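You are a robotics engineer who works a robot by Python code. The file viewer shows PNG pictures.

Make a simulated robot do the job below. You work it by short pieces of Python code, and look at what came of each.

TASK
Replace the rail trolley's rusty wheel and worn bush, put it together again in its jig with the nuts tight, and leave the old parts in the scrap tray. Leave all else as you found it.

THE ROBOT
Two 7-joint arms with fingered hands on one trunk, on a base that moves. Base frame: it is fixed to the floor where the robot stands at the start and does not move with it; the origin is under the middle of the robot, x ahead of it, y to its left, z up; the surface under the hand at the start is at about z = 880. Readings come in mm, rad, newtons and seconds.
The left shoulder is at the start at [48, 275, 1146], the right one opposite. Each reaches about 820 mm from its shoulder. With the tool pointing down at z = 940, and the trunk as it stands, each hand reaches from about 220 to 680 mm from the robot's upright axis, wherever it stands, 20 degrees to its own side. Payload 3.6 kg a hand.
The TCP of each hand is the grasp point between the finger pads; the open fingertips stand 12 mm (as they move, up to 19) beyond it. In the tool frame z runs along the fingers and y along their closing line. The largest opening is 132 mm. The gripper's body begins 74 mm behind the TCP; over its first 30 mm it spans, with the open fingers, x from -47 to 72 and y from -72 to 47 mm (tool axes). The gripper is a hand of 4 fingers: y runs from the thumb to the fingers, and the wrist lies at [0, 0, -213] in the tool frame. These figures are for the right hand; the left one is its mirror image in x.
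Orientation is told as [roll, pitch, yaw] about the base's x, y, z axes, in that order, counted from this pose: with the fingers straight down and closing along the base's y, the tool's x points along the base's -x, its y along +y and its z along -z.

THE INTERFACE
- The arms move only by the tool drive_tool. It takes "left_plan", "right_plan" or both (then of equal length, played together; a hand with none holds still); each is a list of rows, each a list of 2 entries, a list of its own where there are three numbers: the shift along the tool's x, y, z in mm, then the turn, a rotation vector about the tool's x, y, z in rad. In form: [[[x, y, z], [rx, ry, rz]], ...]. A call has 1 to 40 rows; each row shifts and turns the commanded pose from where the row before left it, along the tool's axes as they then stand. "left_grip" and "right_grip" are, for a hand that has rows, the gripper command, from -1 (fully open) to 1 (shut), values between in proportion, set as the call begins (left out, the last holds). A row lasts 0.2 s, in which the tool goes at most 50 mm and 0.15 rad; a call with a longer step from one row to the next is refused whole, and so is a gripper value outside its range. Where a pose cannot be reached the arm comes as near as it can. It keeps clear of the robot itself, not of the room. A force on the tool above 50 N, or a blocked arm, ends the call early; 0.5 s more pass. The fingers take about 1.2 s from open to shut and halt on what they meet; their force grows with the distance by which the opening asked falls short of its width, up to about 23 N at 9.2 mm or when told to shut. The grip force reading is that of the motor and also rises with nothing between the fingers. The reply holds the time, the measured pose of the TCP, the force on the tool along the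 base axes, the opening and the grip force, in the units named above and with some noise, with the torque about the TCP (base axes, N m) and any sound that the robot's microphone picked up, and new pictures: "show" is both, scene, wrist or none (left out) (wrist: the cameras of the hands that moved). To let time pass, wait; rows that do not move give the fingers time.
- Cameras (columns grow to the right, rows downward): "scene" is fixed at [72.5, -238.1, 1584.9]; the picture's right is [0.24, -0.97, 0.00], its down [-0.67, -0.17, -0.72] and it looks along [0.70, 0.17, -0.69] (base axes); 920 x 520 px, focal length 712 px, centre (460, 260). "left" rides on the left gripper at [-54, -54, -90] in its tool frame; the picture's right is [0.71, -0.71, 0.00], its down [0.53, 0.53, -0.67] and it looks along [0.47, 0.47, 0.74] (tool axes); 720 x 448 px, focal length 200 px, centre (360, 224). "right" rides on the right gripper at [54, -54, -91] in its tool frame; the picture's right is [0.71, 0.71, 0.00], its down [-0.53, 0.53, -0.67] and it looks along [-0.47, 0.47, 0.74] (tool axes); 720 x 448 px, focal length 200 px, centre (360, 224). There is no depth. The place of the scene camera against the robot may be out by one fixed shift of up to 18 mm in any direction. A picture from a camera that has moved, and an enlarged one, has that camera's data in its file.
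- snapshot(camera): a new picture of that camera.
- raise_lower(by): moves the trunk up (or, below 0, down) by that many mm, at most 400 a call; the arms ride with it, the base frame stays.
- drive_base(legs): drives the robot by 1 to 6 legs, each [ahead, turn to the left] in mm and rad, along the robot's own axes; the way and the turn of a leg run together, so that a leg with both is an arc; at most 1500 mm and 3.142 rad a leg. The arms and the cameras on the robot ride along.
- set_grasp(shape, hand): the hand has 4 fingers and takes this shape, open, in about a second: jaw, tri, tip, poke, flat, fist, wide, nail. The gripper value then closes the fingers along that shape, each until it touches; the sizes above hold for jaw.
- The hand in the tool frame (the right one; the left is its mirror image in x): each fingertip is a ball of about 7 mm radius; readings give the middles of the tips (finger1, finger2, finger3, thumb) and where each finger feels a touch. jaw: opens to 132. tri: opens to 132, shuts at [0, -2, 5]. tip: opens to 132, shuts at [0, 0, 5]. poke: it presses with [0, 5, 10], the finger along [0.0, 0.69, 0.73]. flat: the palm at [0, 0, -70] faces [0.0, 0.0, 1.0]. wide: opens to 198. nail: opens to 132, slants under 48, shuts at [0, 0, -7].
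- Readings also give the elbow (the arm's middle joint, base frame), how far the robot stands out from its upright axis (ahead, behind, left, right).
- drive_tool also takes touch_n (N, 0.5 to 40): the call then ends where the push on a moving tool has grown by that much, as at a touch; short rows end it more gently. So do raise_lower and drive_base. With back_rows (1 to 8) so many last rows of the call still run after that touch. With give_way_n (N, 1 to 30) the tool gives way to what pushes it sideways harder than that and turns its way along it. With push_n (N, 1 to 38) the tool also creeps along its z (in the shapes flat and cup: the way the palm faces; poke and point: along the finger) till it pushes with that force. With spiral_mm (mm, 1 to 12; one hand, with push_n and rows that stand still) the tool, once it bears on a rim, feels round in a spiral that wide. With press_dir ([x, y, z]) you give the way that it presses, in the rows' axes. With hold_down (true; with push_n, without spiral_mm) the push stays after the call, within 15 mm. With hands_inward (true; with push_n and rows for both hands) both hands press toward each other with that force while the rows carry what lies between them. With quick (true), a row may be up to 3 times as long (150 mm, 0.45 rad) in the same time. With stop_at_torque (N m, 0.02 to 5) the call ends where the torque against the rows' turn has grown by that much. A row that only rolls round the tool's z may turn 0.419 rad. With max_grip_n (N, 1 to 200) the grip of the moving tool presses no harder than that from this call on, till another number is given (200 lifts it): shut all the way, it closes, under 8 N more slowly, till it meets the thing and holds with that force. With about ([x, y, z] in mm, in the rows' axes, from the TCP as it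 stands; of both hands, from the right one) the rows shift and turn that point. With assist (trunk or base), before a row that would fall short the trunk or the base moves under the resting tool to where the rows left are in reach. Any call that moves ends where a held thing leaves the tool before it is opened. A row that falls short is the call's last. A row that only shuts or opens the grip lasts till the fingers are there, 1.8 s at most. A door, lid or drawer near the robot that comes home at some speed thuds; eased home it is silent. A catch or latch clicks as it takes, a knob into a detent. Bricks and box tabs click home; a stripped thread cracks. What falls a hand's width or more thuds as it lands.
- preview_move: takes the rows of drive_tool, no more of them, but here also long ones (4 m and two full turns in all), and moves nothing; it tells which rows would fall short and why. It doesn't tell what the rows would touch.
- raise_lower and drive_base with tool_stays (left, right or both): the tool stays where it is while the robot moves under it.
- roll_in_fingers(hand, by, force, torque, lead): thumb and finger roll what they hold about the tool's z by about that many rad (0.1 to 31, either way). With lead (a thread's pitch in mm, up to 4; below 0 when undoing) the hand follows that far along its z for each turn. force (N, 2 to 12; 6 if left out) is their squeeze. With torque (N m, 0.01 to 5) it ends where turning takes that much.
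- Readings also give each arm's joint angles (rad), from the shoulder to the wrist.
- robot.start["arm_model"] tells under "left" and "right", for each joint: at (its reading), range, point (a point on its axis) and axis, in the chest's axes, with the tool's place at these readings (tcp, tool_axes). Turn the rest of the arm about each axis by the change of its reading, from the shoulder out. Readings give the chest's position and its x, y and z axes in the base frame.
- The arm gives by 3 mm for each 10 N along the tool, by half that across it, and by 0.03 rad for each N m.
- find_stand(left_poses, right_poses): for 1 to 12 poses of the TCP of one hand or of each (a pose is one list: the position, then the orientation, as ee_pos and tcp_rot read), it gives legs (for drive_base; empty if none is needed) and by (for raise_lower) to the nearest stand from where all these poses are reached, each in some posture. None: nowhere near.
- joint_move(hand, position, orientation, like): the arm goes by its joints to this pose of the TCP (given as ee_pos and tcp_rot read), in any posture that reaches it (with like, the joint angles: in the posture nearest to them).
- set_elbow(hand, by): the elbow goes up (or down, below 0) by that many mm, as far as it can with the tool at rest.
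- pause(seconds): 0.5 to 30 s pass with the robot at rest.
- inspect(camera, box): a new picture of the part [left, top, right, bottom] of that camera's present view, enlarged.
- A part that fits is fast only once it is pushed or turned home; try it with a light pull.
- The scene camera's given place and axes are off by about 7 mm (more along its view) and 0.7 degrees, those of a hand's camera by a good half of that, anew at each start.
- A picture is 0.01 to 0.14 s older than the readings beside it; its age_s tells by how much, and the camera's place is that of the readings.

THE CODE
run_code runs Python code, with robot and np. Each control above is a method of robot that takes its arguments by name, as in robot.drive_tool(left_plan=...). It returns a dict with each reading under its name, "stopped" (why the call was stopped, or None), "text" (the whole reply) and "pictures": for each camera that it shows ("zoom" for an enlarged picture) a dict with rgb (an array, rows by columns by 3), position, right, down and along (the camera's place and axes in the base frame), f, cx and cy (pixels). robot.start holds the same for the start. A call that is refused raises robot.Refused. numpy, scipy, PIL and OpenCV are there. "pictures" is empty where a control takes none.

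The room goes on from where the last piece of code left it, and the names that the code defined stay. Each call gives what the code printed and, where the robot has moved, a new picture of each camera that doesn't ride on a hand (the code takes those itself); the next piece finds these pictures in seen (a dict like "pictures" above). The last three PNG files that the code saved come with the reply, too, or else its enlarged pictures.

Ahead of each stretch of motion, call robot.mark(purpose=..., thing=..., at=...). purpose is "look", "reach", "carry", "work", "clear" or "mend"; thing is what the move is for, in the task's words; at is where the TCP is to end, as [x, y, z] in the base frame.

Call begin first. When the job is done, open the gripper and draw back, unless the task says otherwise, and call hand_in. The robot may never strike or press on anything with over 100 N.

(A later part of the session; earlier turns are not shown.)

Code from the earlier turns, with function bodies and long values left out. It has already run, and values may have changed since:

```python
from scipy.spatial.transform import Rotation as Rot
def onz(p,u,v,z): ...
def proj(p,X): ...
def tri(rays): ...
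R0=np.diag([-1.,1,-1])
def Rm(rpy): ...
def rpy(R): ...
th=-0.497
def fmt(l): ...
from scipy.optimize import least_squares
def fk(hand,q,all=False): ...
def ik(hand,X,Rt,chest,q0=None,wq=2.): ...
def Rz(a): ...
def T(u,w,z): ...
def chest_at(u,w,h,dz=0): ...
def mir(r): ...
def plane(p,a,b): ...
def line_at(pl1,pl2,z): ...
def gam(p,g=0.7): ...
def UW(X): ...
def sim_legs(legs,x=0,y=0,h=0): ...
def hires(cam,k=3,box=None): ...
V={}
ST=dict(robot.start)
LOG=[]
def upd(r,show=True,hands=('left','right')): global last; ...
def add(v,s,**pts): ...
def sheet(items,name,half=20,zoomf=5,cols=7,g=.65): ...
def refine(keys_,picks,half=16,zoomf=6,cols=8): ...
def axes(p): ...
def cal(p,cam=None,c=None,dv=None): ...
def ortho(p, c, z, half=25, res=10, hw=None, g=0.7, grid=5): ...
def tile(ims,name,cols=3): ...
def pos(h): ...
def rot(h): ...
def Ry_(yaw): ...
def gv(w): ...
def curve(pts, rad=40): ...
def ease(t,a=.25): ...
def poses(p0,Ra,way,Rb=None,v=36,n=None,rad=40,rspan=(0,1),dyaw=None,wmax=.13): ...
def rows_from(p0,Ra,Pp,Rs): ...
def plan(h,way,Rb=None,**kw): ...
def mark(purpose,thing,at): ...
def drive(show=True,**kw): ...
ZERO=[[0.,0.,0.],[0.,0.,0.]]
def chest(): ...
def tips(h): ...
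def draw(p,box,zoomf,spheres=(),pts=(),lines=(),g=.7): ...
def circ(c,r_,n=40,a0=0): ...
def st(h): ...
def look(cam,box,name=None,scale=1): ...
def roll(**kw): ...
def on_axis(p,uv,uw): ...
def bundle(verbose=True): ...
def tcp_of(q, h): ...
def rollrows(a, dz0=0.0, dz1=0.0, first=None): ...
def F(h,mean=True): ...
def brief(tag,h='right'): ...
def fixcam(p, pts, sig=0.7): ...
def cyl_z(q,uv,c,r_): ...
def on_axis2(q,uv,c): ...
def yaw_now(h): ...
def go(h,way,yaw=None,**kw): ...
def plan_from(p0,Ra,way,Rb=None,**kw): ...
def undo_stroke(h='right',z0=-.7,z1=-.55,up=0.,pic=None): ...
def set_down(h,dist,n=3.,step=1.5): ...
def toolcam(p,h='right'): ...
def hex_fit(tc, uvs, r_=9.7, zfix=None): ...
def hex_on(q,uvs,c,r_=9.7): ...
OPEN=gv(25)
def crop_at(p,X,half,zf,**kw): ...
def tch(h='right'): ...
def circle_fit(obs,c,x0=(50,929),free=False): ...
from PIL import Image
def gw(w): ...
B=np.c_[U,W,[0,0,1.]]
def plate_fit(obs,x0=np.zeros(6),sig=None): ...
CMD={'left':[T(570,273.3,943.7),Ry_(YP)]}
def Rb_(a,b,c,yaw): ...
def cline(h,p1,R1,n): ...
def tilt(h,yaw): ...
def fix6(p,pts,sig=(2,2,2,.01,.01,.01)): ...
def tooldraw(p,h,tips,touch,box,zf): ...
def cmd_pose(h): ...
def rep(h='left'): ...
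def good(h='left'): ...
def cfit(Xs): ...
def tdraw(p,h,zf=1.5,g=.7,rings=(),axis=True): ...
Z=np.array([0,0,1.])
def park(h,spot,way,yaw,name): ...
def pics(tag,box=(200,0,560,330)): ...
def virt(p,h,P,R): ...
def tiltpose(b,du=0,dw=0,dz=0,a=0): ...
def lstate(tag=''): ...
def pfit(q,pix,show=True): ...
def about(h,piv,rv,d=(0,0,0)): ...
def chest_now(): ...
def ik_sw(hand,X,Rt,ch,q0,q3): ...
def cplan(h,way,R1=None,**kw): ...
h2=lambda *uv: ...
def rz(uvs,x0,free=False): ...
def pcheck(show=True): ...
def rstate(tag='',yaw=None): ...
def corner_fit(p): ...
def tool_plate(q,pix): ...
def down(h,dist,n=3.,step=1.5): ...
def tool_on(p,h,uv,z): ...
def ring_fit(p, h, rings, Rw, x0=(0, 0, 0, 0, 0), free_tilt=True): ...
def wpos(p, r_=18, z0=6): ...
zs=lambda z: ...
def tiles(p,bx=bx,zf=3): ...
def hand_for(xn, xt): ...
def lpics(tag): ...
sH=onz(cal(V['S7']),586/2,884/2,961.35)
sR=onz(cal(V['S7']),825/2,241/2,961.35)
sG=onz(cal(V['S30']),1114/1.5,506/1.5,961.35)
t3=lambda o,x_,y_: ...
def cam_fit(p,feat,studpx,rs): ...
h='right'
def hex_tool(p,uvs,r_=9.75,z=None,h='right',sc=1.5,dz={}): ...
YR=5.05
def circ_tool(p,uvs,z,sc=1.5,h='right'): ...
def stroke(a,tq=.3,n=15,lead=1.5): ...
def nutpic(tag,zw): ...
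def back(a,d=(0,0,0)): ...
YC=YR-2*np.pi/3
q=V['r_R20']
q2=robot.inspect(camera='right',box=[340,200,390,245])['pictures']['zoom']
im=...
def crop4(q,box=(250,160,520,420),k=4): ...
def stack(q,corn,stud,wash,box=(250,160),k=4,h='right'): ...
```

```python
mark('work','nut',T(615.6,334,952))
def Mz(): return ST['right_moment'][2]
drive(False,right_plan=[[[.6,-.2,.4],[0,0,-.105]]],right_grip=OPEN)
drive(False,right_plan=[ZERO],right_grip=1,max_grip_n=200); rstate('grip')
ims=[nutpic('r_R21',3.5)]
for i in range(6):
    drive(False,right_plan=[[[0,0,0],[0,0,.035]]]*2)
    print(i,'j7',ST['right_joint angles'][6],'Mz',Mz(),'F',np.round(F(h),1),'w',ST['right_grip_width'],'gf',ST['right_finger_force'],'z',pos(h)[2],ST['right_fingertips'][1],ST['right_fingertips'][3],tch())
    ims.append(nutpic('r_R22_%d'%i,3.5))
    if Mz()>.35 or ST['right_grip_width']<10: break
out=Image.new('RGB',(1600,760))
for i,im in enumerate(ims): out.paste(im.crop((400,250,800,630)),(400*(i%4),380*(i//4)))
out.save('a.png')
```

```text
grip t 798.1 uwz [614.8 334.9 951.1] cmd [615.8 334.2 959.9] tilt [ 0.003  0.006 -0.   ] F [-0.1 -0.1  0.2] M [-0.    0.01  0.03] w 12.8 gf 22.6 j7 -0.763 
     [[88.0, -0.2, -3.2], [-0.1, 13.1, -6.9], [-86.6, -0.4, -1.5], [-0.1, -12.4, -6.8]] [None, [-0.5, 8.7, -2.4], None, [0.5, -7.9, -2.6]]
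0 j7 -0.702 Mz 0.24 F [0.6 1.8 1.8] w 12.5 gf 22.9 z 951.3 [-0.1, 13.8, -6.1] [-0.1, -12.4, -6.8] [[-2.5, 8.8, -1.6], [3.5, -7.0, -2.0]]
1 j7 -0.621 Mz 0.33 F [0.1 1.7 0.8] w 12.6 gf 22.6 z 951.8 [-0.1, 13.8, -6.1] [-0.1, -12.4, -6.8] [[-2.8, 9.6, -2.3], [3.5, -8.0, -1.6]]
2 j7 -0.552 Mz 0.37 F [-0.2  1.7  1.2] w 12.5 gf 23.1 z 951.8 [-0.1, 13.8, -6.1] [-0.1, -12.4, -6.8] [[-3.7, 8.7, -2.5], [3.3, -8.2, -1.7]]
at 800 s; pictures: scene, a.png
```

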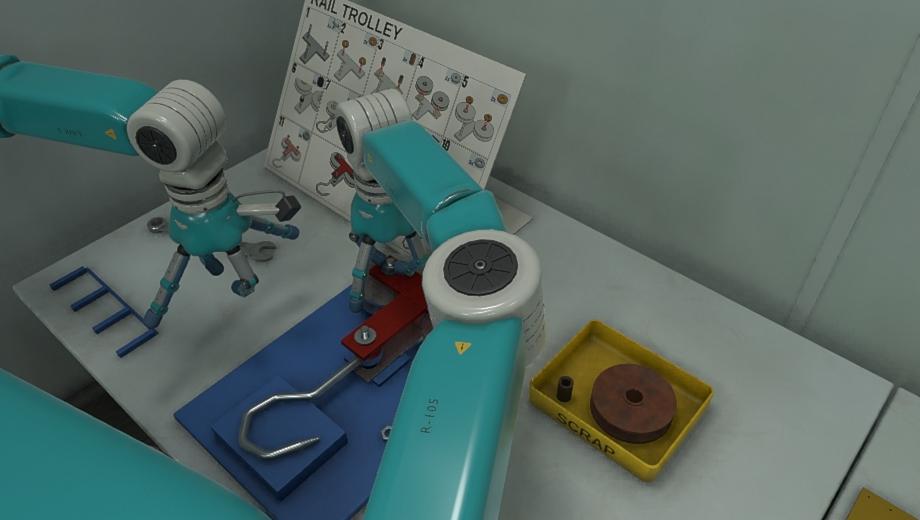

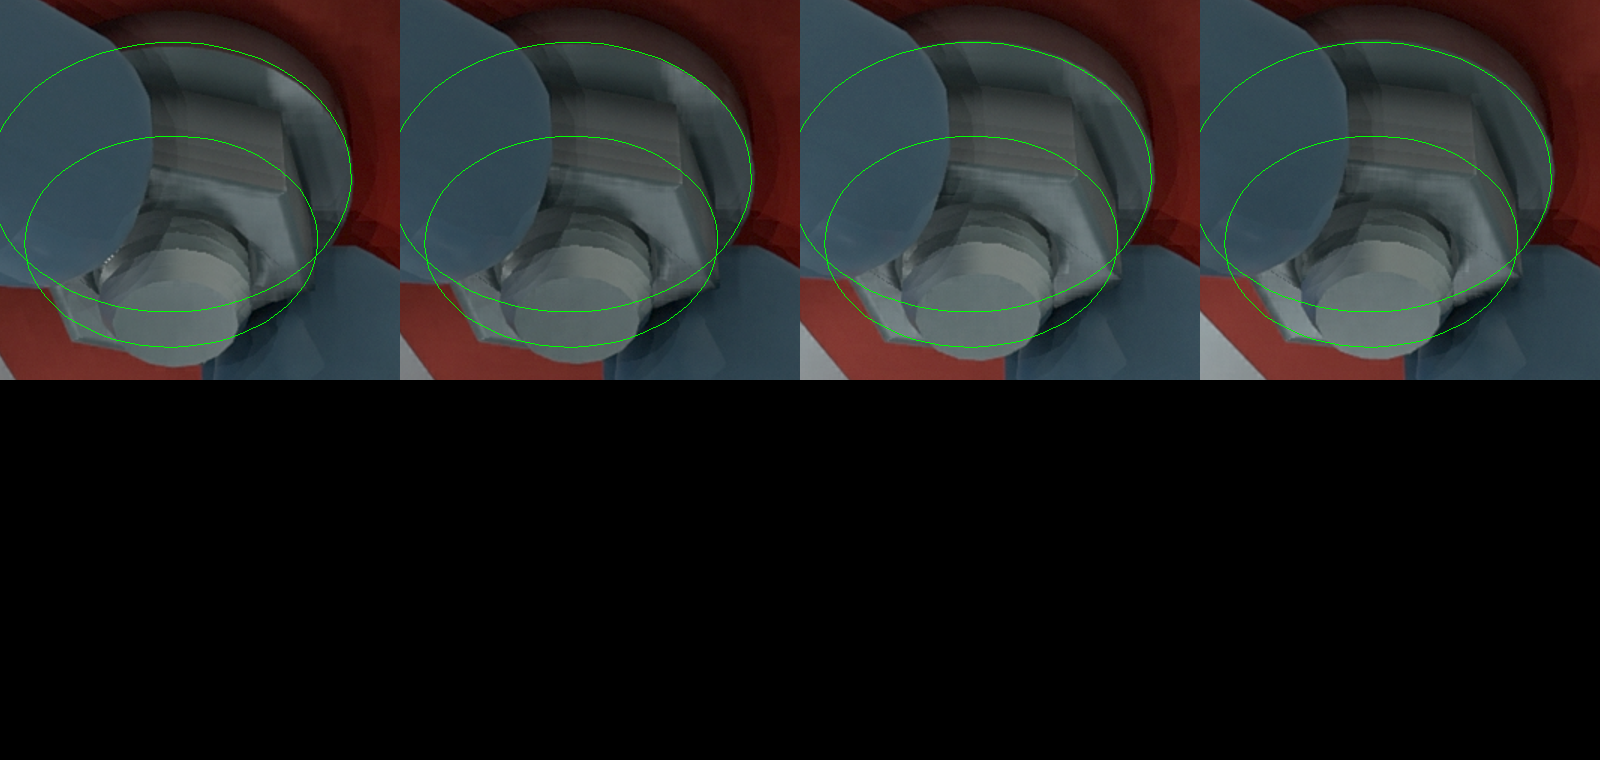

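```python
x=stack(V['r_R12'],{0:(440,455),1:(836,541),2:(918,828),5:(149,676),6:(440,251),7:(820,332)},[(540,777),(708,892),(545,1008),(378,888)],[(540,148),(258,212),(800,207),(1017,520),(914,732),(58,600)])
ims=[]
for i in range(7):
    drive(False,right_plan=[[[0,0,0],[0,0,-.025]]]*2)
    print(i,'j7',ST['right_joint angles'][6],'Mz',Mz(),'F',np.round(F(h),1),'w',ST['right_grip_width'],'gf',ST['right_finger_force'],'z',pos(h)[2],tch())
    ims.append(nutpic('r_R23_%d'%i,3.5))
    if Mz()<-.17: break
out=Image.new('RGB',(1600,760))
for i,im in enumerate(ims): out.paste(im.crop((400,250,800,630)),(400*(i%4),380*(i//4)))
out.save('a.png')
```

```text
axis [ 0.66 -0.22] nut top toolz -5.48 angle 0.4 protrusion 4.90 top above washer 7.84 h 7.74 rs 3.94 rms 0.57
0 j7 -0.595 Mz 0.09 F [-0.9  1.3  2. ] w 12.5 gf 23.0 z 951.8 [[-2.4, 8.9, -2.0], [3.0, -8.0, -2.1]]
1 j7 -0.646 Mz 0.04 F [-0.7  2.   0.3] w 12.4 gf 23.0 z 951.7 [[-3.5, 9.4, -2.1], [1.8, -7.2, -3.6]]
2 j7 -0.696 Mz -0.11 F [-0.5  0.7  1.7] w 12.3 gf 22.7 z 951.7 [[0.7, 9.2, -2.8], [-0.8, -8.0, -2.3]]
3 j7 -0.744 Mz -0.25 F [ 1.1 -0.4  1.8] w 12.3 gf 22.8 z 951.7 [[2.6, 9.4, -2.2], [-3.5, -7.9, -3.1]]
at 803 s; pictures: scene, a.png
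```

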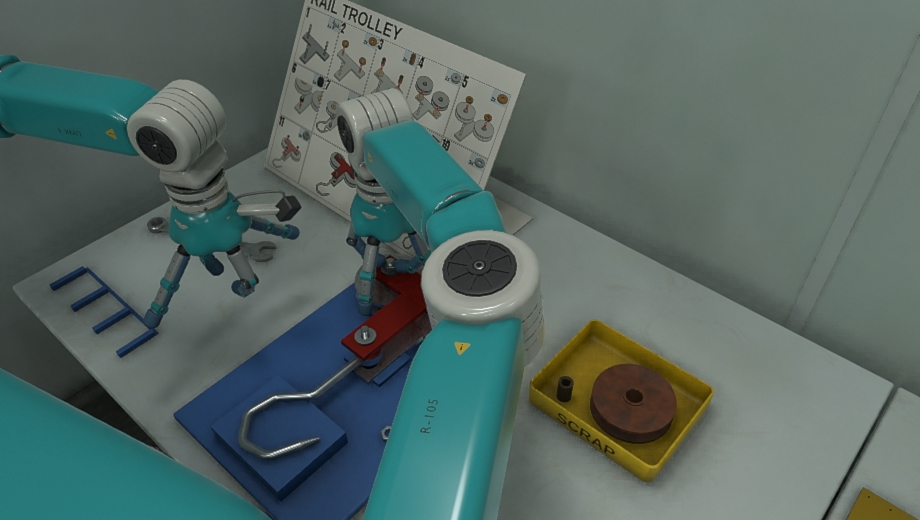

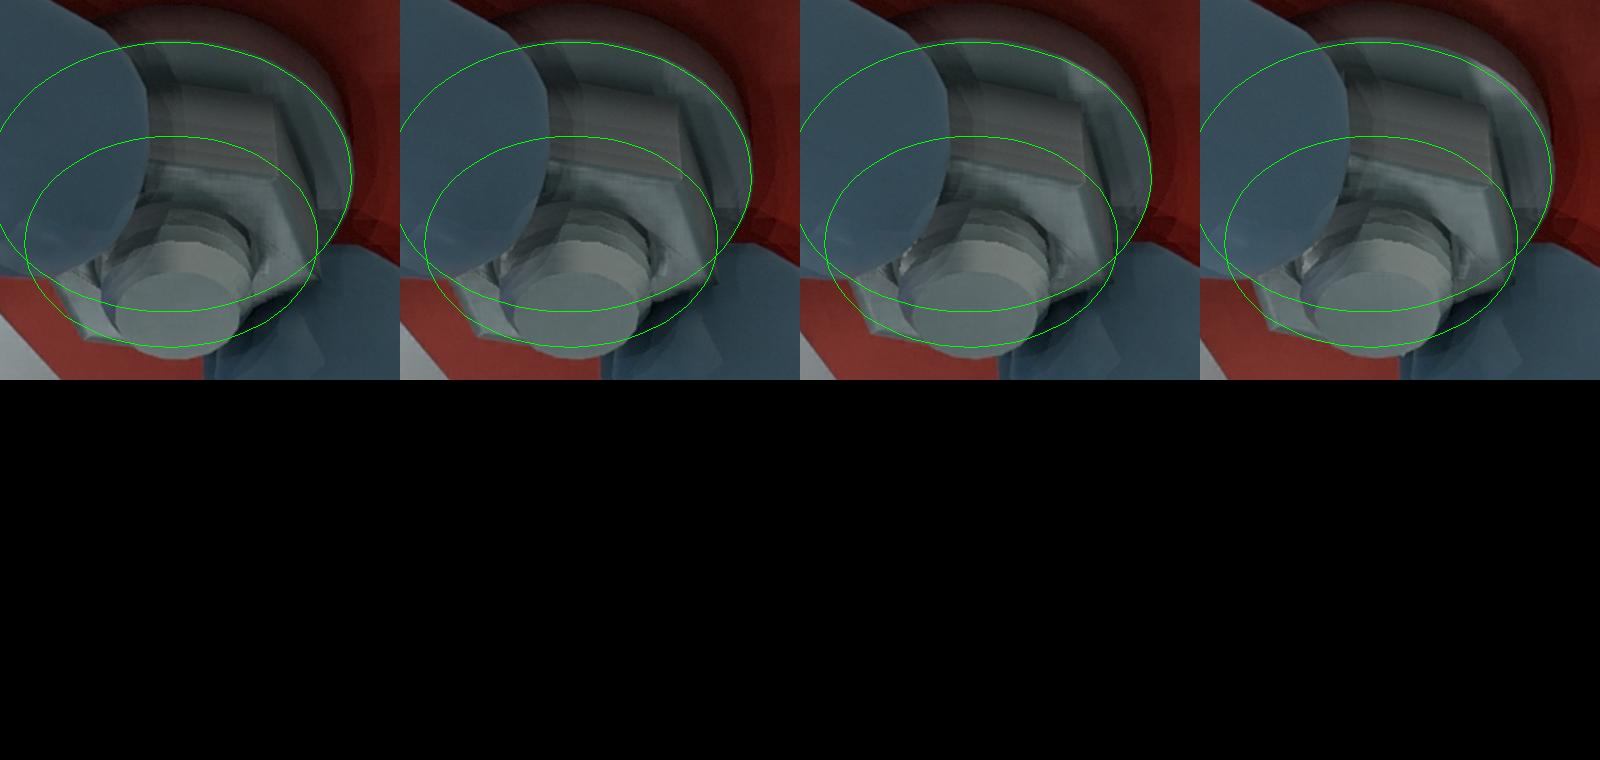

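```python
drive(False,right_plan=[[[0,0,0],[0,0,.04]]]*2)
print('j7',ST['right_joint angles'][6],'Mz',Mz())
print([(k,v.get('cam') if isinstance(v,dict) else type(v)) for k,v in V.items()][:90])
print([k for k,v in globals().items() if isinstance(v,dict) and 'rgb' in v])
```

```text
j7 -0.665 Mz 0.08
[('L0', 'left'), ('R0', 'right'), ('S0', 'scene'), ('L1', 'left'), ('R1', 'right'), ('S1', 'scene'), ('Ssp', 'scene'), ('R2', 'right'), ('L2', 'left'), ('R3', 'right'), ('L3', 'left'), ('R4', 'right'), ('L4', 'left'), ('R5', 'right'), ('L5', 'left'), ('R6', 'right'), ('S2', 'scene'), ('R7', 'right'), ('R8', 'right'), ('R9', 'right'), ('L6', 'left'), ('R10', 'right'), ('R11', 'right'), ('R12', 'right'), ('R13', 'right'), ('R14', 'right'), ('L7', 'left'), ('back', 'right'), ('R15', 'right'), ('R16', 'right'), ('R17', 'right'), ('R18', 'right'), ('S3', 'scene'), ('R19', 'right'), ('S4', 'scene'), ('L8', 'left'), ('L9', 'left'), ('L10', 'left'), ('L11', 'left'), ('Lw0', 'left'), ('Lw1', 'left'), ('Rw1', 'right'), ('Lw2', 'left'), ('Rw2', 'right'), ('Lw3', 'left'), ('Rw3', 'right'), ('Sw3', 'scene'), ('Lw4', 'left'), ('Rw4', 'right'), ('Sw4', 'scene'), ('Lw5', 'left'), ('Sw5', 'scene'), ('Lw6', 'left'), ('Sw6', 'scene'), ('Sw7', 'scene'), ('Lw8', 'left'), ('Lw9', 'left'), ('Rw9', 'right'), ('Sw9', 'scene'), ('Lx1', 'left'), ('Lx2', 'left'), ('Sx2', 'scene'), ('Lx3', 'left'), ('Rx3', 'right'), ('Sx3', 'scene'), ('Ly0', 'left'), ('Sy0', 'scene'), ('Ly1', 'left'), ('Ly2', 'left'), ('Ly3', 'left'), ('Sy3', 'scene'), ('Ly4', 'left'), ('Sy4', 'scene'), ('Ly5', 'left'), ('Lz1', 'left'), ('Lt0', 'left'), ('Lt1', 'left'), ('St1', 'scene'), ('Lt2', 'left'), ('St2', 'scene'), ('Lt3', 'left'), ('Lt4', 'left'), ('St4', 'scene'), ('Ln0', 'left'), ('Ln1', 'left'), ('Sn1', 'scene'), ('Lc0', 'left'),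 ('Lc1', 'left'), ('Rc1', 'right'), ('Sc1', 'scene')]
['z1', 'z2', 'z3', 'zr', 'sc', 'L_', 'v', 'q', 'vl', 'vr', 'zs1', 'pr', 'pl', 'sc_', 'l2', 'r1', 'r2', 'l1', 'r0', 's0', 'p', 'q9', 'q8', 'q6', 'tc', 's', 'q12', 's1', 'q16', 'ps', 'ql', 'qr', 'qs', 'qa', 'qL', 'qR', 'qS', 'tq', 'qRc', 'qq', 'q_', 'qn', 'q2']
at 804 s; pictures: scene
```

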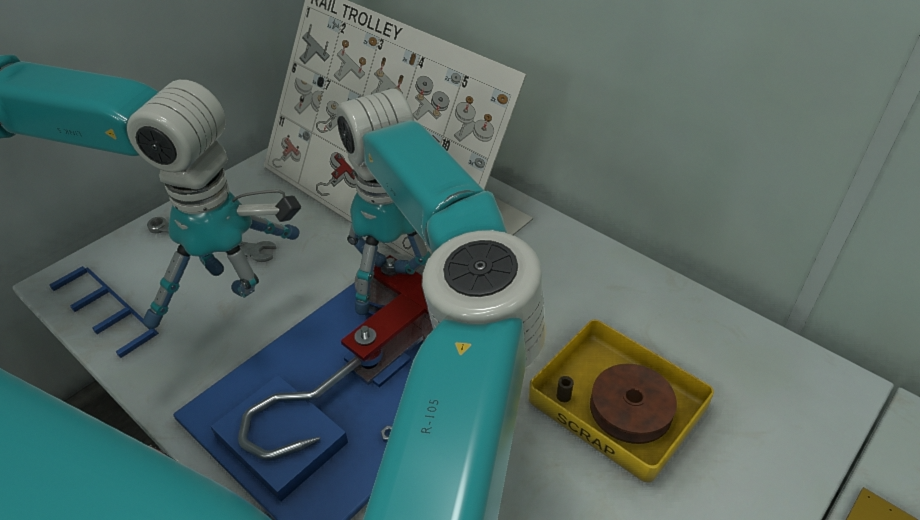

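```python
out=Image.new('RGB',(360*4,360*3))
for j,k in enumerate(['S0','S1','R1','R2']):
    p=V[k]; print(k,np.asarray(p['rgb']).shape,p['f'],UW(np.array(p['position'])))
    for i,s_ in enumerate((sH,sG,sR)):
        try: out.paste(ortho(p,UW(s_)[:2],956.3,18,10),(360*j,360*i))
        except Exception as e: print(k,e)
out.save('a.png')
for i in range(0,17): 
    l=LOG[i]; print(i,l.get('time_s'),l.get('right_tcp_rot'),l.get('right_moment'),l.get('right_grip_width'),l.get('right_touch'),[x for x in l['text'].split('\n') if 'sound' in x or 'hear' in x])
print([ (i,x) for i,l in enumerate(LOG) for x in l['text'].split('\n') if 'sound' in x.lower() or 'click' in x or 'crack' in x or 'thud' in x])
```

```text
S0 (1560, 2760, 3) 2135.3999999999996 [ 177.253 -174.727 1584.9  ]
S1 (1440, 2880, 3) 2847.2 [ 177.253 -174.727 1584.9  ]
R1 (1344, 2160, 3) 601.5 [ 538.523   62.982 1225.2  ]
R2 (1344, 2160, 3) 601.5 [ 534.08  200.16 1092.6 ]
0 5.6 [0.0, 0.004, -0.236] [0.04, 0.0, 0.01] 132.0 None []
1 6.5 [0.0, 0.006, -0.236] [0.03, 0.02, 0.01] 132.1 None []
2 11.6 [0.0, -0.002, 0.545] [0.03, 0.01, 0.0] 31.3 None []
3 12.9 [0.0, 0.0, 0.553] [0.04, 0.03, -0.03] 31.3 None []
4 15.7 [0.0, 0.0, 0.553] [0.0, 0.0, -0.01] 31.9 [None, [0.1, 18.6, 0.0], None, None] []
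5 16.5 [0.0, 0.0, 0.553] [-0.03, 0.01, 0.02] 31.7 None []
6 18.4 [0.0, 0.0, 0.555] [-0.01, -0.02, 0.07] 15.6 [None, [-4.5, 11.8, 0.3], None, [1.5, -12.0, -0.1]] []
7 19.9 [0.0, -0.001, 0.552] [-0.04, 0.0, 0.03] 24.8 None []
8 21.2 [0.0, -0.001, 0.552] [-0.04, 0.01, 0.05] 11.9 [None, [-0.2, 9.4, -1.9], None, [0.1, -8.3, -2.7]] []
9 22.0 [0.001, -0.003, 0.603] [-0.01, -0.01, -0.04] 11.7 [None, [-0.2, 9.3, -2.3], None, [-0.3, -7.6, -3.0]] []
10 22.7 [-0.003, 0.002, 0.653] [0.02, 0.01, -0.03] 11.7 [None, [-0.1, 8.7, -1.5], None, [0.4, -8.4, -3.0]] []
11 23.4 [-0.002, 0.002, 0.697] [0.01, -0.01, -0.02] 11.7 [None, [0.0, 8.3, -1.3], None, [0.2, -8.4, -2.8]] []
12 24.0 [-0.001, 0.001, 0.749] [-0.01, -0.03, -0.05] 11.7 [None, [-0.4, 9.3, -2.1], None, [0.2, -7.7, -3.0]] []
13 24.6 [0.0, 0.0, 0.792] [0.05, -0.02, -0.04] 11.7 [None, [0.6, 8.6, -1.8], None, [-0.2, -6.9, -2.4]] []
14 25.3 [-0.001, -0.001, 0.849] [-0.05, 0.0, -0.03] 11.7 [None, [-0.8, 9.1, -2.1], None, [-0.8, -8.3, -3.6]] []
15 87.5 [-0.002, 0.007, -0.89] [0.0, 0.03, -0.02] 20.6 None []
16 91.5 [-0.002, -0.002, 0.157] [-0.04, 0.0, -0.03] 24.6 None []
[]
at 804 s; pictures: a.png
```

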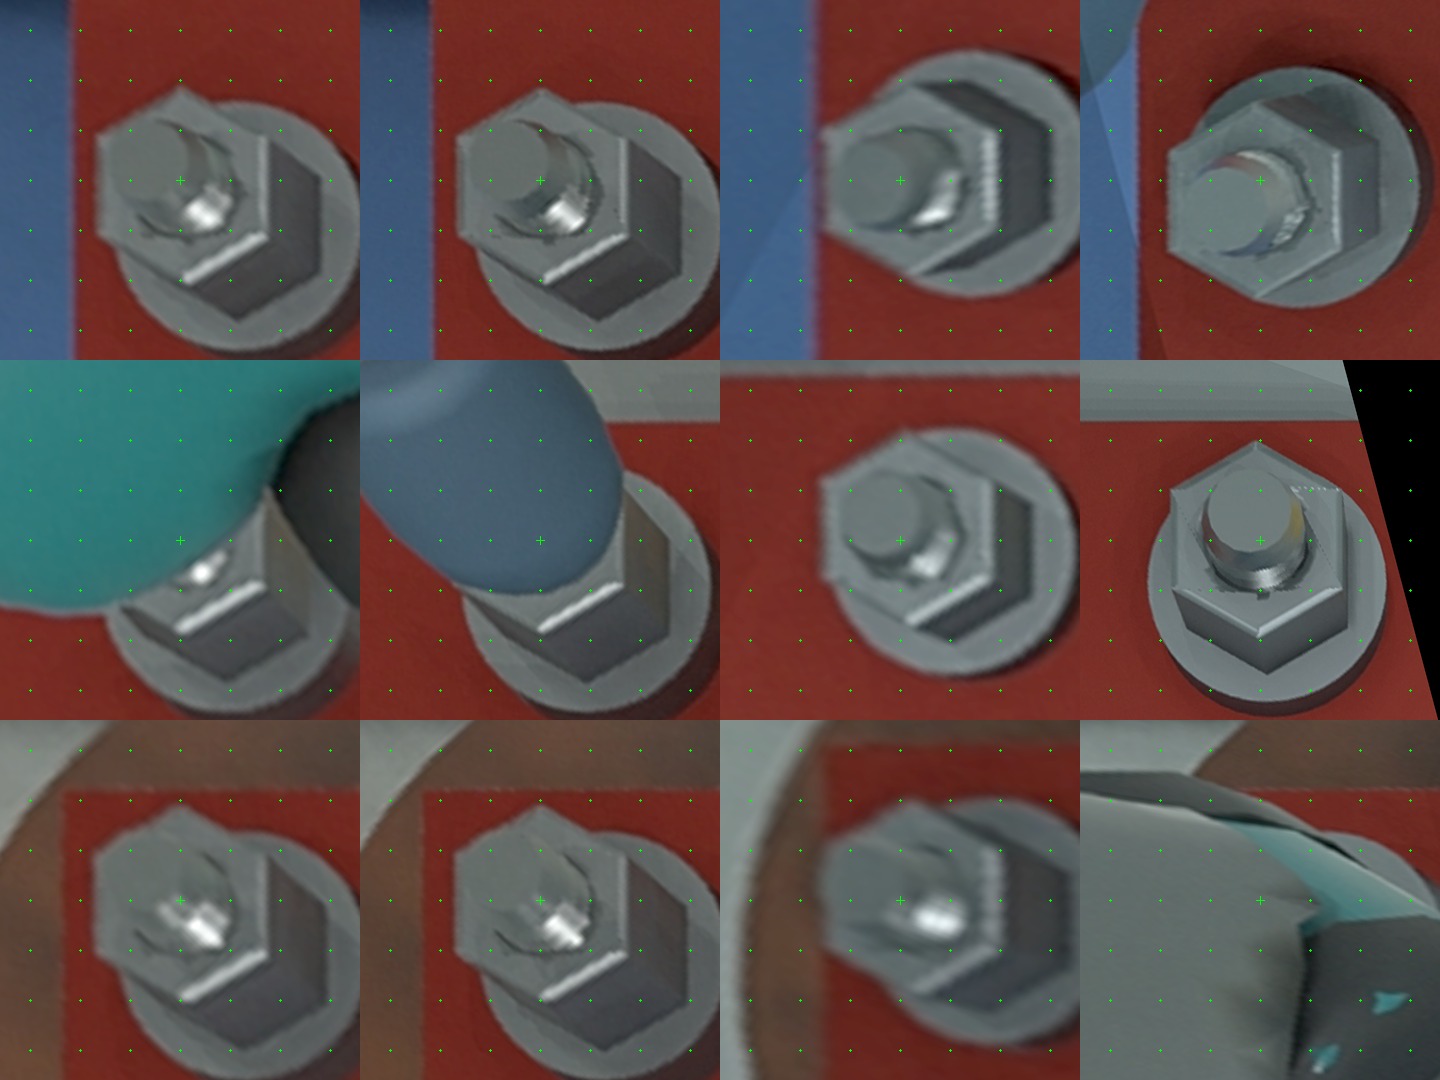

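```python
mark('clear','nut',T(615.6,334,975))
drive(False,right_plan=[ZERO],right_grip=OPEN); upd(robot.pause(seconds=.5),False); rstate('open')
q=look('right',[300,175,420,250]); V['r_R24']=q; crop4(q).save('a.png')
print(ST['right_tcp_rot'],[l['right_tcp_rot'] for l in LOG if l.get('time_s')==796.0])
```

```text
open t 805.6 uwz [615.4 334.8 951.5] cmd [615.8 334.2 959.9] tilt [ 0.009 -0.001  0.   ] F [ 0.4 -0.3  0. ] M [-0.    0.01  0.  ] w 25.4 gf 0.2 j7 -0.663 
     [[96.3, -0.6, -8.7], [-0.2, 19.6, -7.5], [-96.0, 0.3, -9.4], [-0.3, -20.0, -7.3]] None
[-0.008, 0.004, 2.969] [[0.0, -0.003, 2.956]]
at 806 s; pictures: scene, a.png
```

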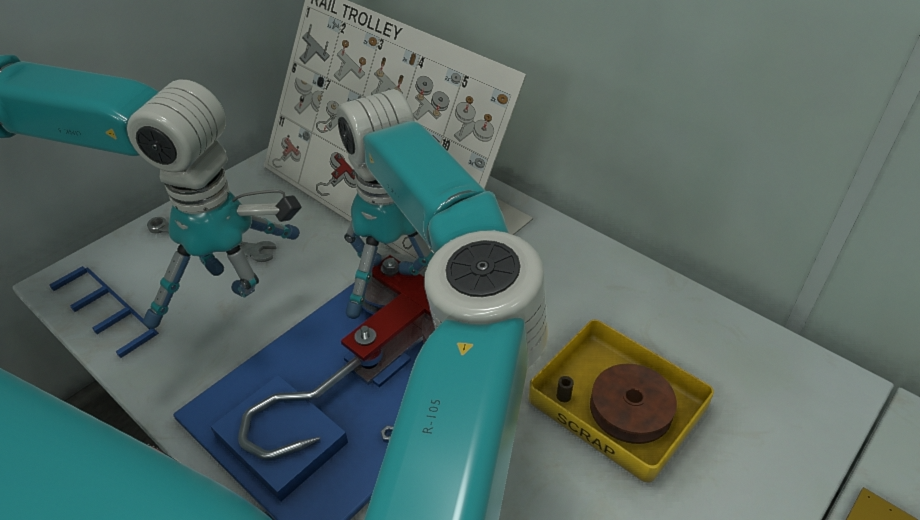

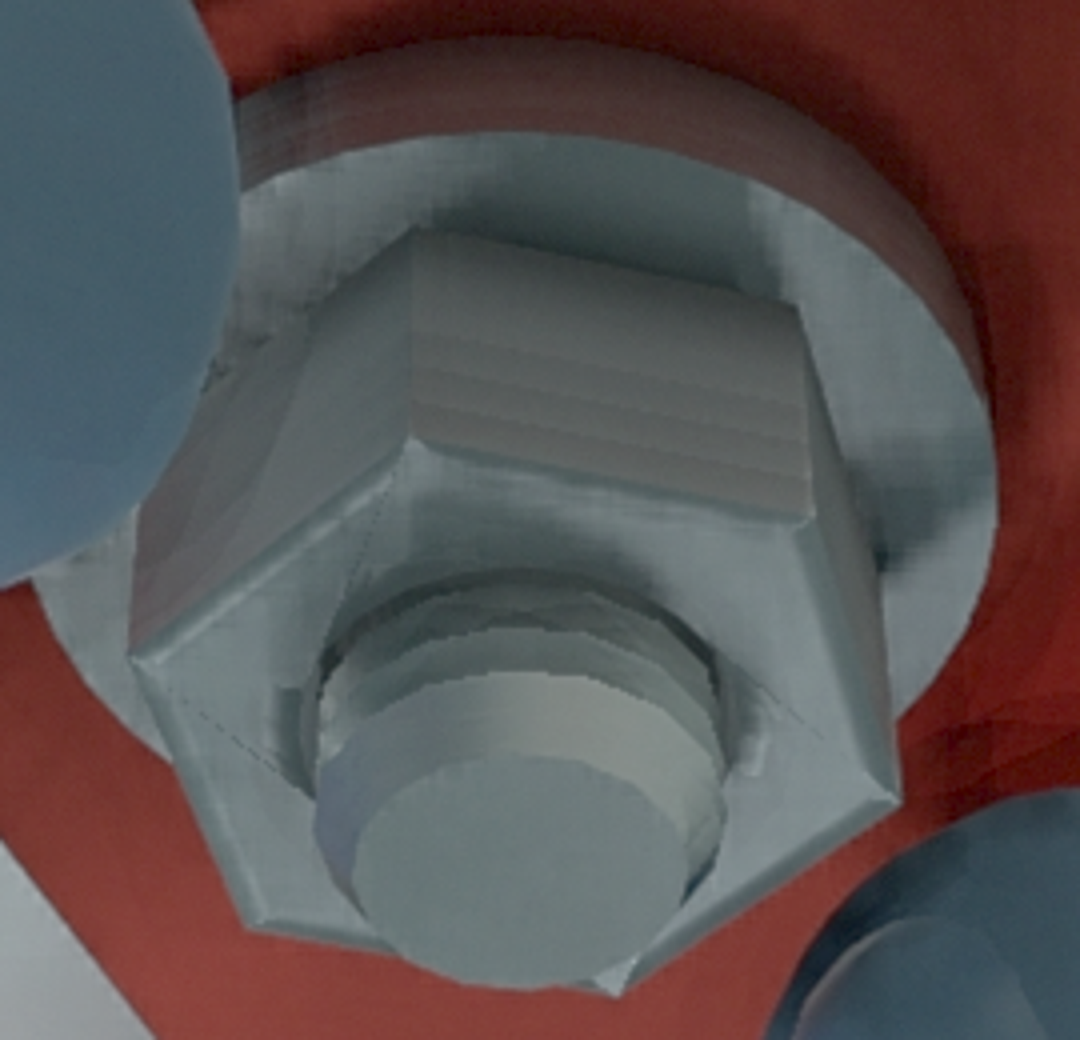

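```python
x=stack(V['r_R24'],{0:(412,434),1:(814,517),2:(903,803),3:(618,997),4:(248,928),5:(129,656),6:(415,225),7:(799,306)},[(518,755),(687,872),(522,990),(353,868)],[(520,132),(242,192),(780,192),(998,510),(897,718),(32,580)])
p=V['Ssp']; print(np.asarray(p['rgb']).shape,p['f'])
im=ortho(p,(525,635),886,70,5,hw=120,grid=10); im.save('a.png')
Image.fromarray((255*(np.asarray(p['rgb'])/255.)**.7).astype(np.uint8)).save('b.png')
lstate()
```

```text
axis [ 0.79 -1.05] nut top toolz -5.50 angle -0.5 protrusion 4.87 top above washer 7.62 h 7.88 rs 3.97 rms 0.78
(520, 920, 3) 4280.4
 t 805.6 uwz [ 440.65   418.761 1001.8  ] tilt [ 0.001  0.003 -0.001] F [-0.062 -0.033 -0.11 ] Fi [0.831 0.565 0.2  ] M [0.03 0.01 0.06] w 27.8 gf 0.1 
     [[-95.4, 0.1, -9.0], [-0.2, 20.3, -6.6], [95.3, 0.1, -8.7], [0.4, -19.7, -5.9]] None
at 806 s; pictures: a.png, b.png
```

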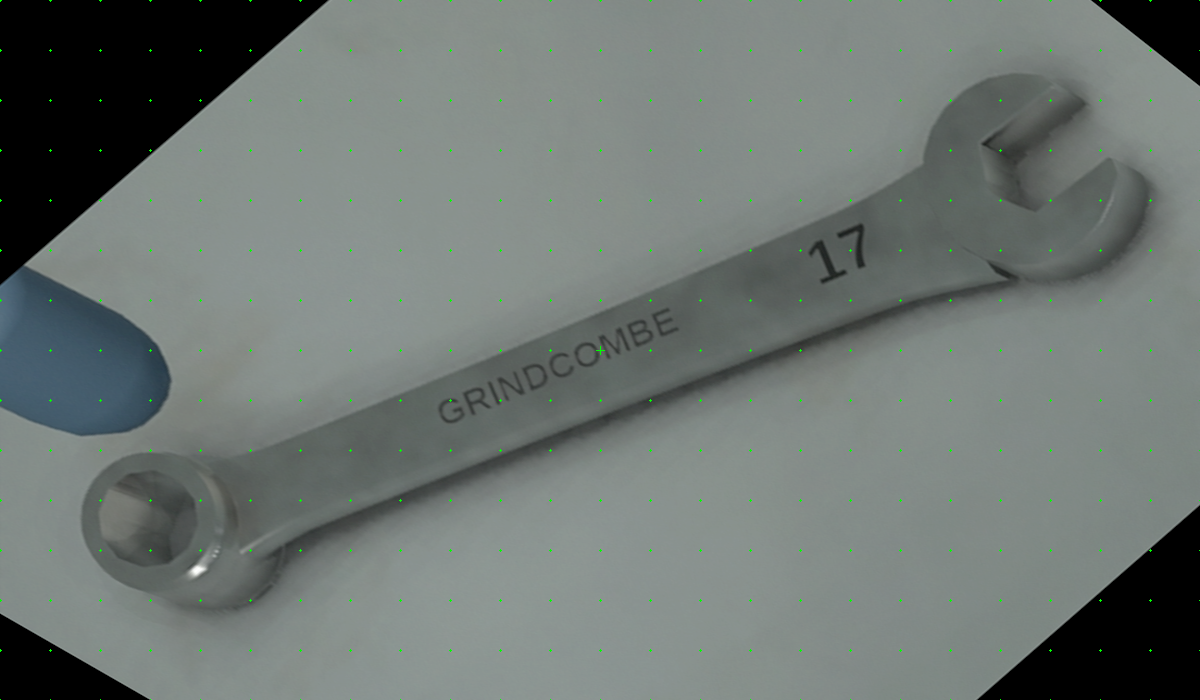

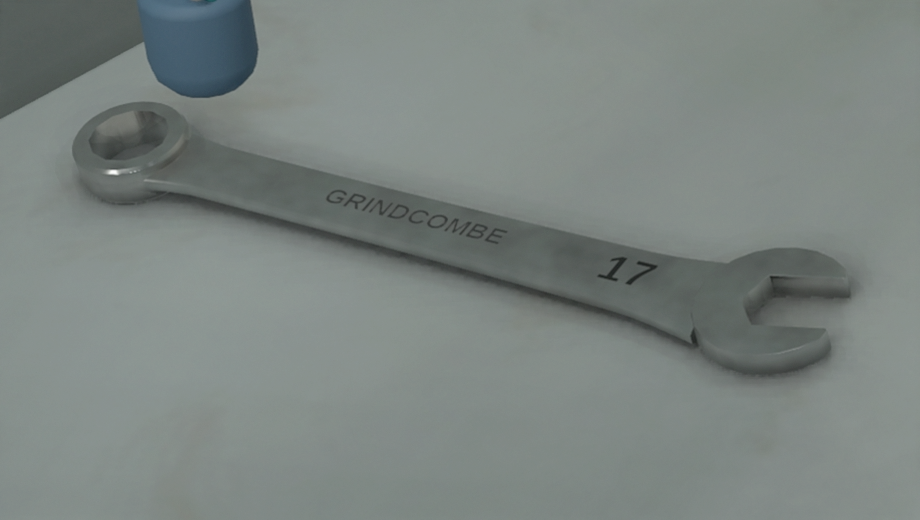

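```python
Y2=th+np.radians(314); N2=T(506.3,182.4,899.3)
Pc=np.mean([cmd_pose(h)[0] for _ in range(3)],0); print(UW(Pc))
CMD[h]=[T(615.6,334.3,951.9),Ry_(2.969)]
mark('reach','nut',N2-Z*4)
rows=cplan(h,[T(615.6,334.3,990),T(506.3,182.4,990),N2+Z*5],Ry_(Y2),n=27,rad=25,rspan=(.12,.79))
print(len(rows),max(np.linalg.norm(r[1]) for r in rows),max(np.linalg.norm(r[0]) for r in rows))
Pp,Rs=poses(T(615.6,334.3,951.9),Ry_(2.969),[T(615.6,334.3,990),T(506.3,182.4,990),N2+Z*5],Ry_(Y2),n=27,rad=25,rspan=(.12,.79))
for p_,R_ in zip(Pp,Rs): print(np.round(UW(p_)),round(np.degrees(Rot.from_matrix(R_@Ry_(Y2).T).as_rotvec()[2])),end='; ')
```

```text
[616.429 335.046 951.025]
27 0.14846757702319516 14.483074966061558
[616. 334. 953.] -115; [616. 334. 956.] -115; [616. 334. 962.] -115; [616. 334. 969.] -115; [615. 333. 979.] -112; [610. 327. 987.] -108; [602. 316. 990.] -102; [594. 304. 990.] -94; [585. 292. 990.] -86; [577. 281. 990.] -77; [569. 269. 990.] -69; [560. 257. 990.] -60; [552. 245. 990.] -52; [543. 234. 990.] -43; [535. 222. 990.] -35; [526. 210. 990.] -26; [518. 198. 990.] -18; [510. 188. 984.] -10; [507. 183. 971.] -5; [506. 182. 957.] -2; [506. 182. 943.] 0; [506. 182. 931.] 0; [506. 182. 921.] 0; [506. 182. 914.] 0; [506. 182. 909.] 0; [506. 182. 905.] 0; [506. 182. 904.] 0;
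at 806 s; pictures: scene
```

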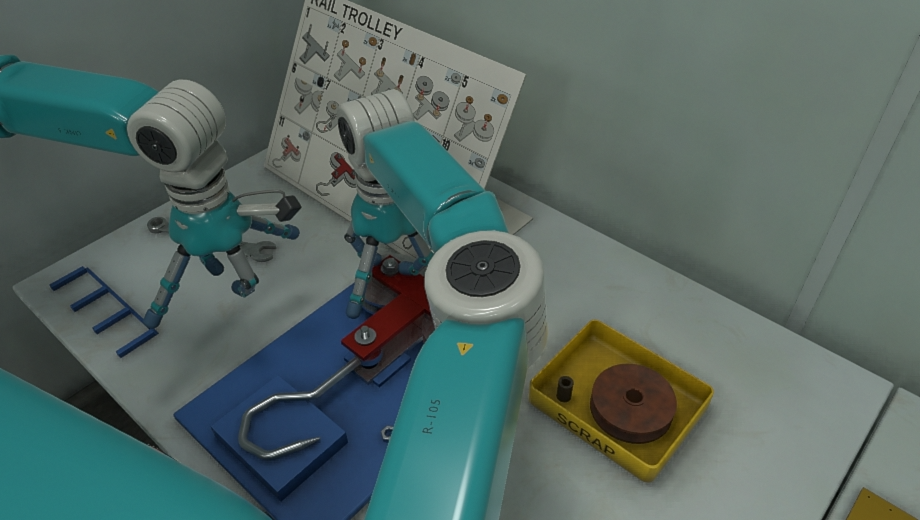

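```python
Pc,Rc=cmd_pose(h); print(UW(Pc),B.T@Rot.from_matrix(Rc@Ry_(2.969).T).as_rotvec(),tilt(h,2.969))
Rm=Rot.from_matrix([Rc,rot(h)]).mean().as_matrix()
CMD[h]=[(Pc+pos(h)+T(615.6,334.3,951.9))/3,Rm]
mark('reach','nut',N2-Z*4)
rows=cplan(h,[CMD[h][0]+Z*38,T(506.3,182.4,990),N2+Z*5],Ry_(Y2),n=28,rad=25,rspan=(.12,.79))
print(max(np.linalg.norm(r[1]) for r in rows))
drive(False,right_plan=rows+[ZERO],right_grip=gv(25)); rstate('over nut2',Y2)
q=look('right',[300,175,420,250]); V['r_n2a']=q
tdraw(q,h,1.5,rings=[(5,5.35),(5,9.75)]).save('a.png')
```

```text
[616.429 335.046 951.025] [ 0.008 -0.007 -0.005] [ 0.009 -0.001  0.   ]
0.1433517121071219
Traceback (most recent call last):
  File "code259", line 7, in <module>
    drive(False,right_plan=rows+[ZERO],right_grip=gv(25)); rstate('over nut2',Y2)
                                                           ~~~~~~^^^^^^^^^^^^^^^^
  File "code180", line 8, in rstate
    print(tag,'t',ST['time_s'],'uwz',np.round(UW(pos(h)),1),'cmd',np.round(UW(CMD[h][0]),1),'tilt',np.round(tilt(h,yaw),3),'F',np.round(F(h),1),'M',np.round(B.T@np.array(ST[h+'_moment']),2),'w',ST[h+'_grip_width'],'gf',ST[h+'_finger_force'],'j7',ST[h+'_joint angles'][6],last['stopped'] or '')
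                                                                                                            ~~~~^^^^^^^
  File "code126", line 8, in tilt
    def tilt(h,yaw): return B.T@Rot.from_matrix(rot(h)@Ry_(yaw).T).as_rotvec()
                                                ~~~^^^
  File "code20", line 5, in rot
    def rot(h): return Rm(ST[h+'_tcp_rot'])
                       ~~^^^^^^^^^^^^^^^^^^
TypeError: 'numpy.ndarray' object is not callable
at 812 s; pictures: scene
```

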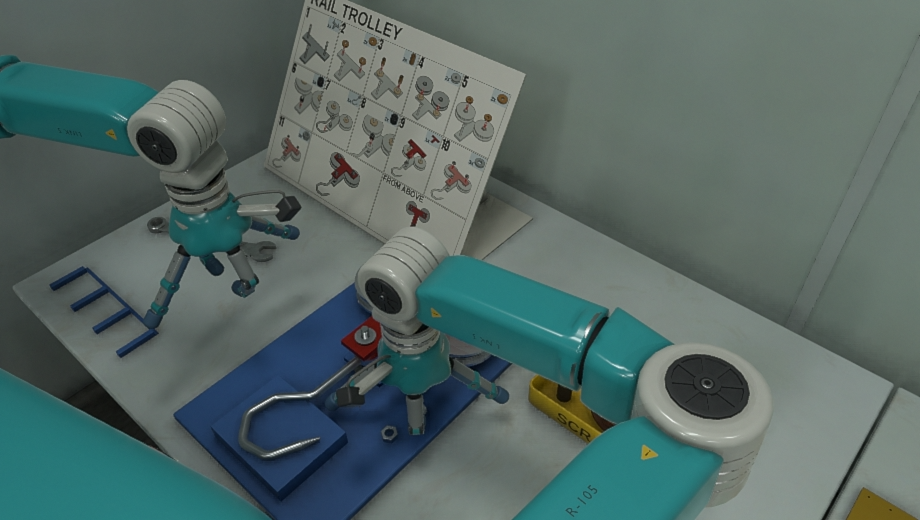

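```python
import linecache
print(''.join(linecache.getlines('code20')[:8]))
def Rm(rpy): return Rot.from_euler('xyz',rpy).as_matrix()@R0
rstate('over nut2',Y2)
q=look('right',[300,175,420,250]); V['r_n2a']=q
tdraw(q,h,1.5,rings=[(5,5.35),(5,9.75)]).save('a.png')
```

```text
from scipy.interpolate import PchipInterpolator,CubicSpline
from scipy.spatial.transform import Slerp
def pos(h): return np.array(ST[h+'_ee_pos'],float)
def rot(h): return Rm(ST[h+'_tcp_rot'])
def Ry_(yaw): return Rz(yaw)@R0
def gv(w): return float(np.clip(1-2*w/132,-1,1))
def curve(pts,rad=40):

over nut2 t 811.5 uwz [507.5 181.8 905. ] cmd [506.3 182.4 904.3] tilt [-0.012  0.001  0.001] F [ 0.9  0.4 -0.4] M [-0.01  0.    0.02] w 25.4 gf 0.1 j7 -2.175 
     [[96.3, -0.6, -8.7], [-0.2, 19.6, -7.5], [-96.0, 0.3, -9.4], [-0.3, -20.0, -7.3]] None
at 812 s; pictures: a.png
```

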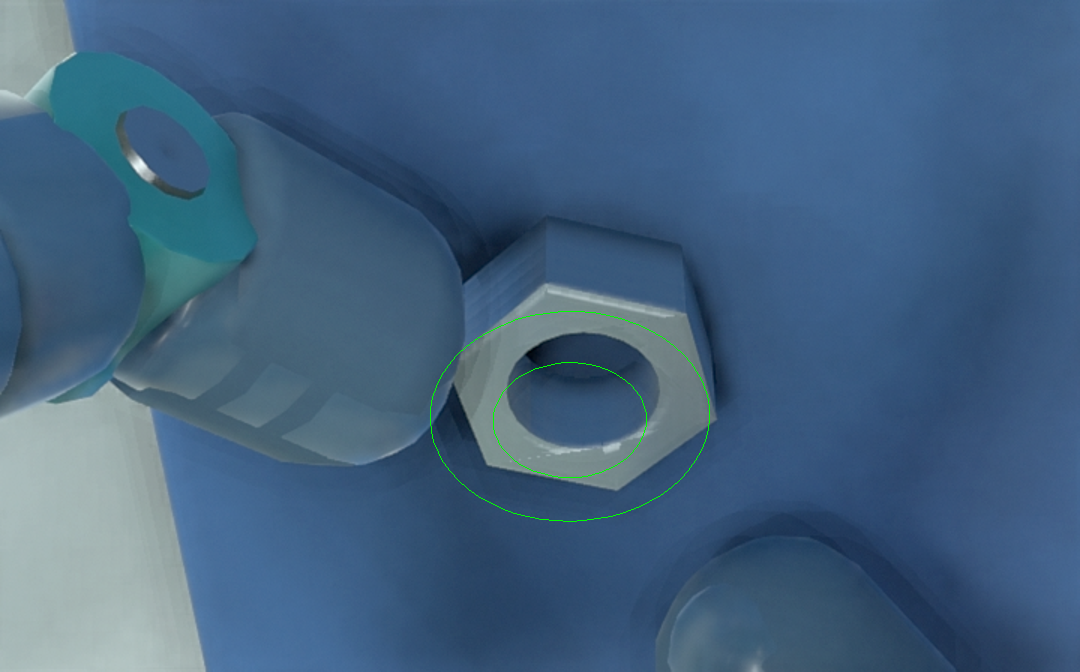

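```python
uv={0:(546,283),1:(687,312),2:(717,419),3:(618,491),4:(486,464),6:(548,215),7:(682,244)}
a=hex_tool(q,uv); b=hex_tool(q,uv,z=6.5); print(a,b)
x=(a[0]+b[0])/2
Pc,Rc=cmd_pose(h); print(UW(Pc),B.T@Rot.from_matrix(Rc@Ry_(Y2).T).as_rotvec())
CMD[h][1]=Rot.from_rotvec(B@np.array([-.009,0,0])).as_matrix()@Ry_(Y2)
Y2=Y2-np.radians(x[3])
tgt=CMD[h][0]+CMD[h][1]@np.array([x[0],x[1],x[2]+3.4]); print(x,UW(tgt))
rows=cline(h,(CMD[h][0]+2*tgt)/3*[1,1,0]+Z*(CMD[h][0][2]-3),Ry_(Y2),1)+cline(h,tgt,Ry_(Y2),2)
drive(False,right_plan=rows+[ZERO],touch_n=3); rstate('at nut2',Y2)
q=look('right',[300,175,420,250]); V['r_n2b']=q
tdraw(q,h,1.5,rings=[(-3.4,5.35),(-3.4,9.75)]).save('a.png')
```

```text
(array([ 2.02, -0.67,  5.97, -0.49]), np.float64(0.68)) (array([ 1.74, -0.35,  6.5 , -0.49]), np.float64(0.75))
[506.305 181.637 905.274] [-0.024  0.022 -0.002]
[ 1.88  -0.51   6.235 -0.49 ] [504.627 183.311 894.656]
at nut2 t 812.5 uwz [504.6 181.7 895. ] cmd [504.6 183.3 894.7] tilt [0.002 0.001 0.002] F [ 0.4 -0.7  0.6] M [-0.02 -0.01 -0.02] w 25.4 gf 0.0 j7 -2.178 
     [[96.3, -0.6, -8.7], [-0.2, 19.6, -7.5], [-96.0, 0.3, -9.4], [-0.3, -20.0, -7.3]] None
at 813 s; pictures: scene, a.png
```

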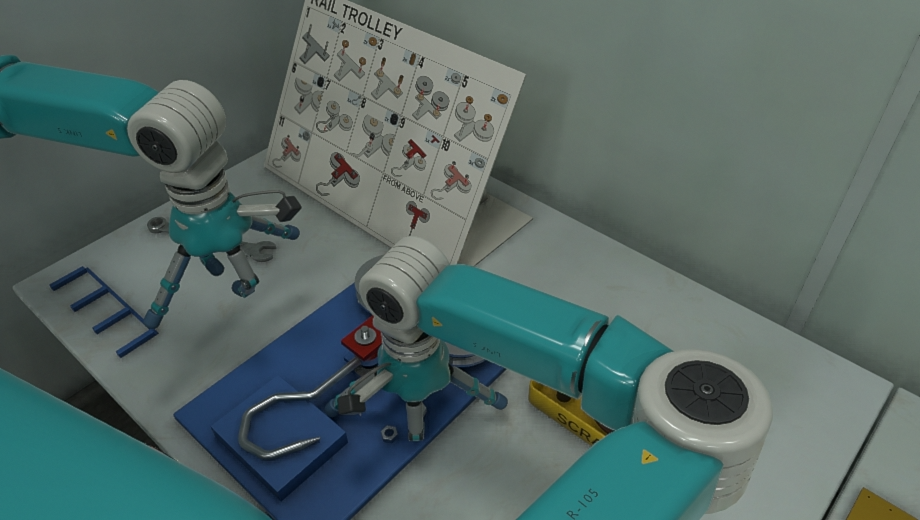

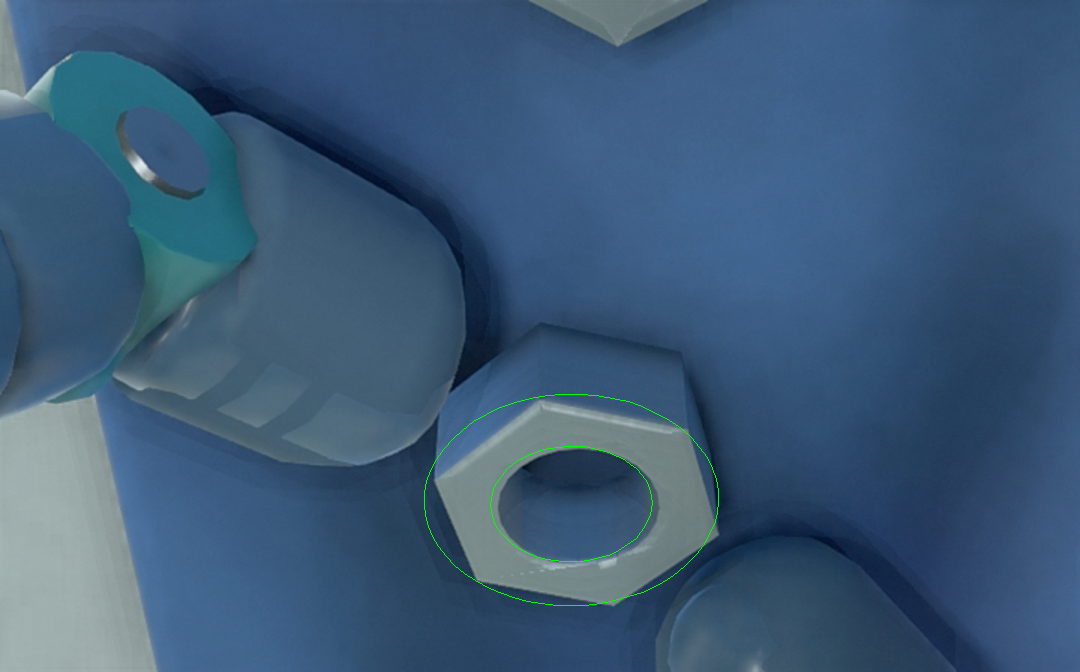

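```python
YG=th+np.radians(310)
mark('carry','nut',T(615.3,213.6,959.3))
P0=CMD[h][0].copy()
up=cline(h,P0+Z*8,Ry_(Y2),1)+cline(h,P0+Z*26,Ry_(Y2),1)
rows=cplan(h,[P0+Z*100,T(615.2,214.2,994),T(615.2,214.2,971)],Ry_(YG),n=11,rad=28,rspan=(.3,.9))
drive(False,right_plan=[ZERO]+up,right_grip=1,max_grip_n=12); rstate('lifted',Y2)
if not last['stopped'] and 9<ST['right_grip_width']<18:
    drive(False,right_plan=rows+[ZERO,ZERO]); rstate('hover',YG)
q=look('right',[300,175,420,250]); V['r_G1']=q
tdraw(q,h,1.5,rings=[(-3.5,5.35),(23.2,12.5)]).save('a.png')
```

```text
lifted t 814.0 uwz [506.1 182.4 921.9] cmd [615.2 214.2 971. ] tilt [0.002 0.001 0.002] F [-0.1 -1.1  0.4] M [-0.   -0.01  0.04] w 11.3 gf 11.4 j7 -2.176 
     [[88.1, 0.4, -3.0], [0.6, 12.3, -7.1], [-87.7, -0.2, -3.2], [0.4, -13.2, -6.9]] [None, [0.4, 8.2, -1.6], None, [-0.4, -9.8, -1.1]]
hover t 816.8 uwz [616.1 212.7 972.5] cmd [615.2 214.2 971. ] tilt [-0.001  0.003  0.003] F [ 0.4  0.3 -0.2] M [ 0.    0.04 -0.03] w 10.8 gf 12.3 j7 -2.489 
     [[75.3, 0.5, 3.5], [-0.3, 13.5, -7.1], [-75.6, 0.5, 2.5], [0.4, -12.7, -6.4]] [None, [-0.8, 7.8, -1.4], None, [0.2, -10.1, -1.1]]
at 817 s; pictures: scene, a.png
```

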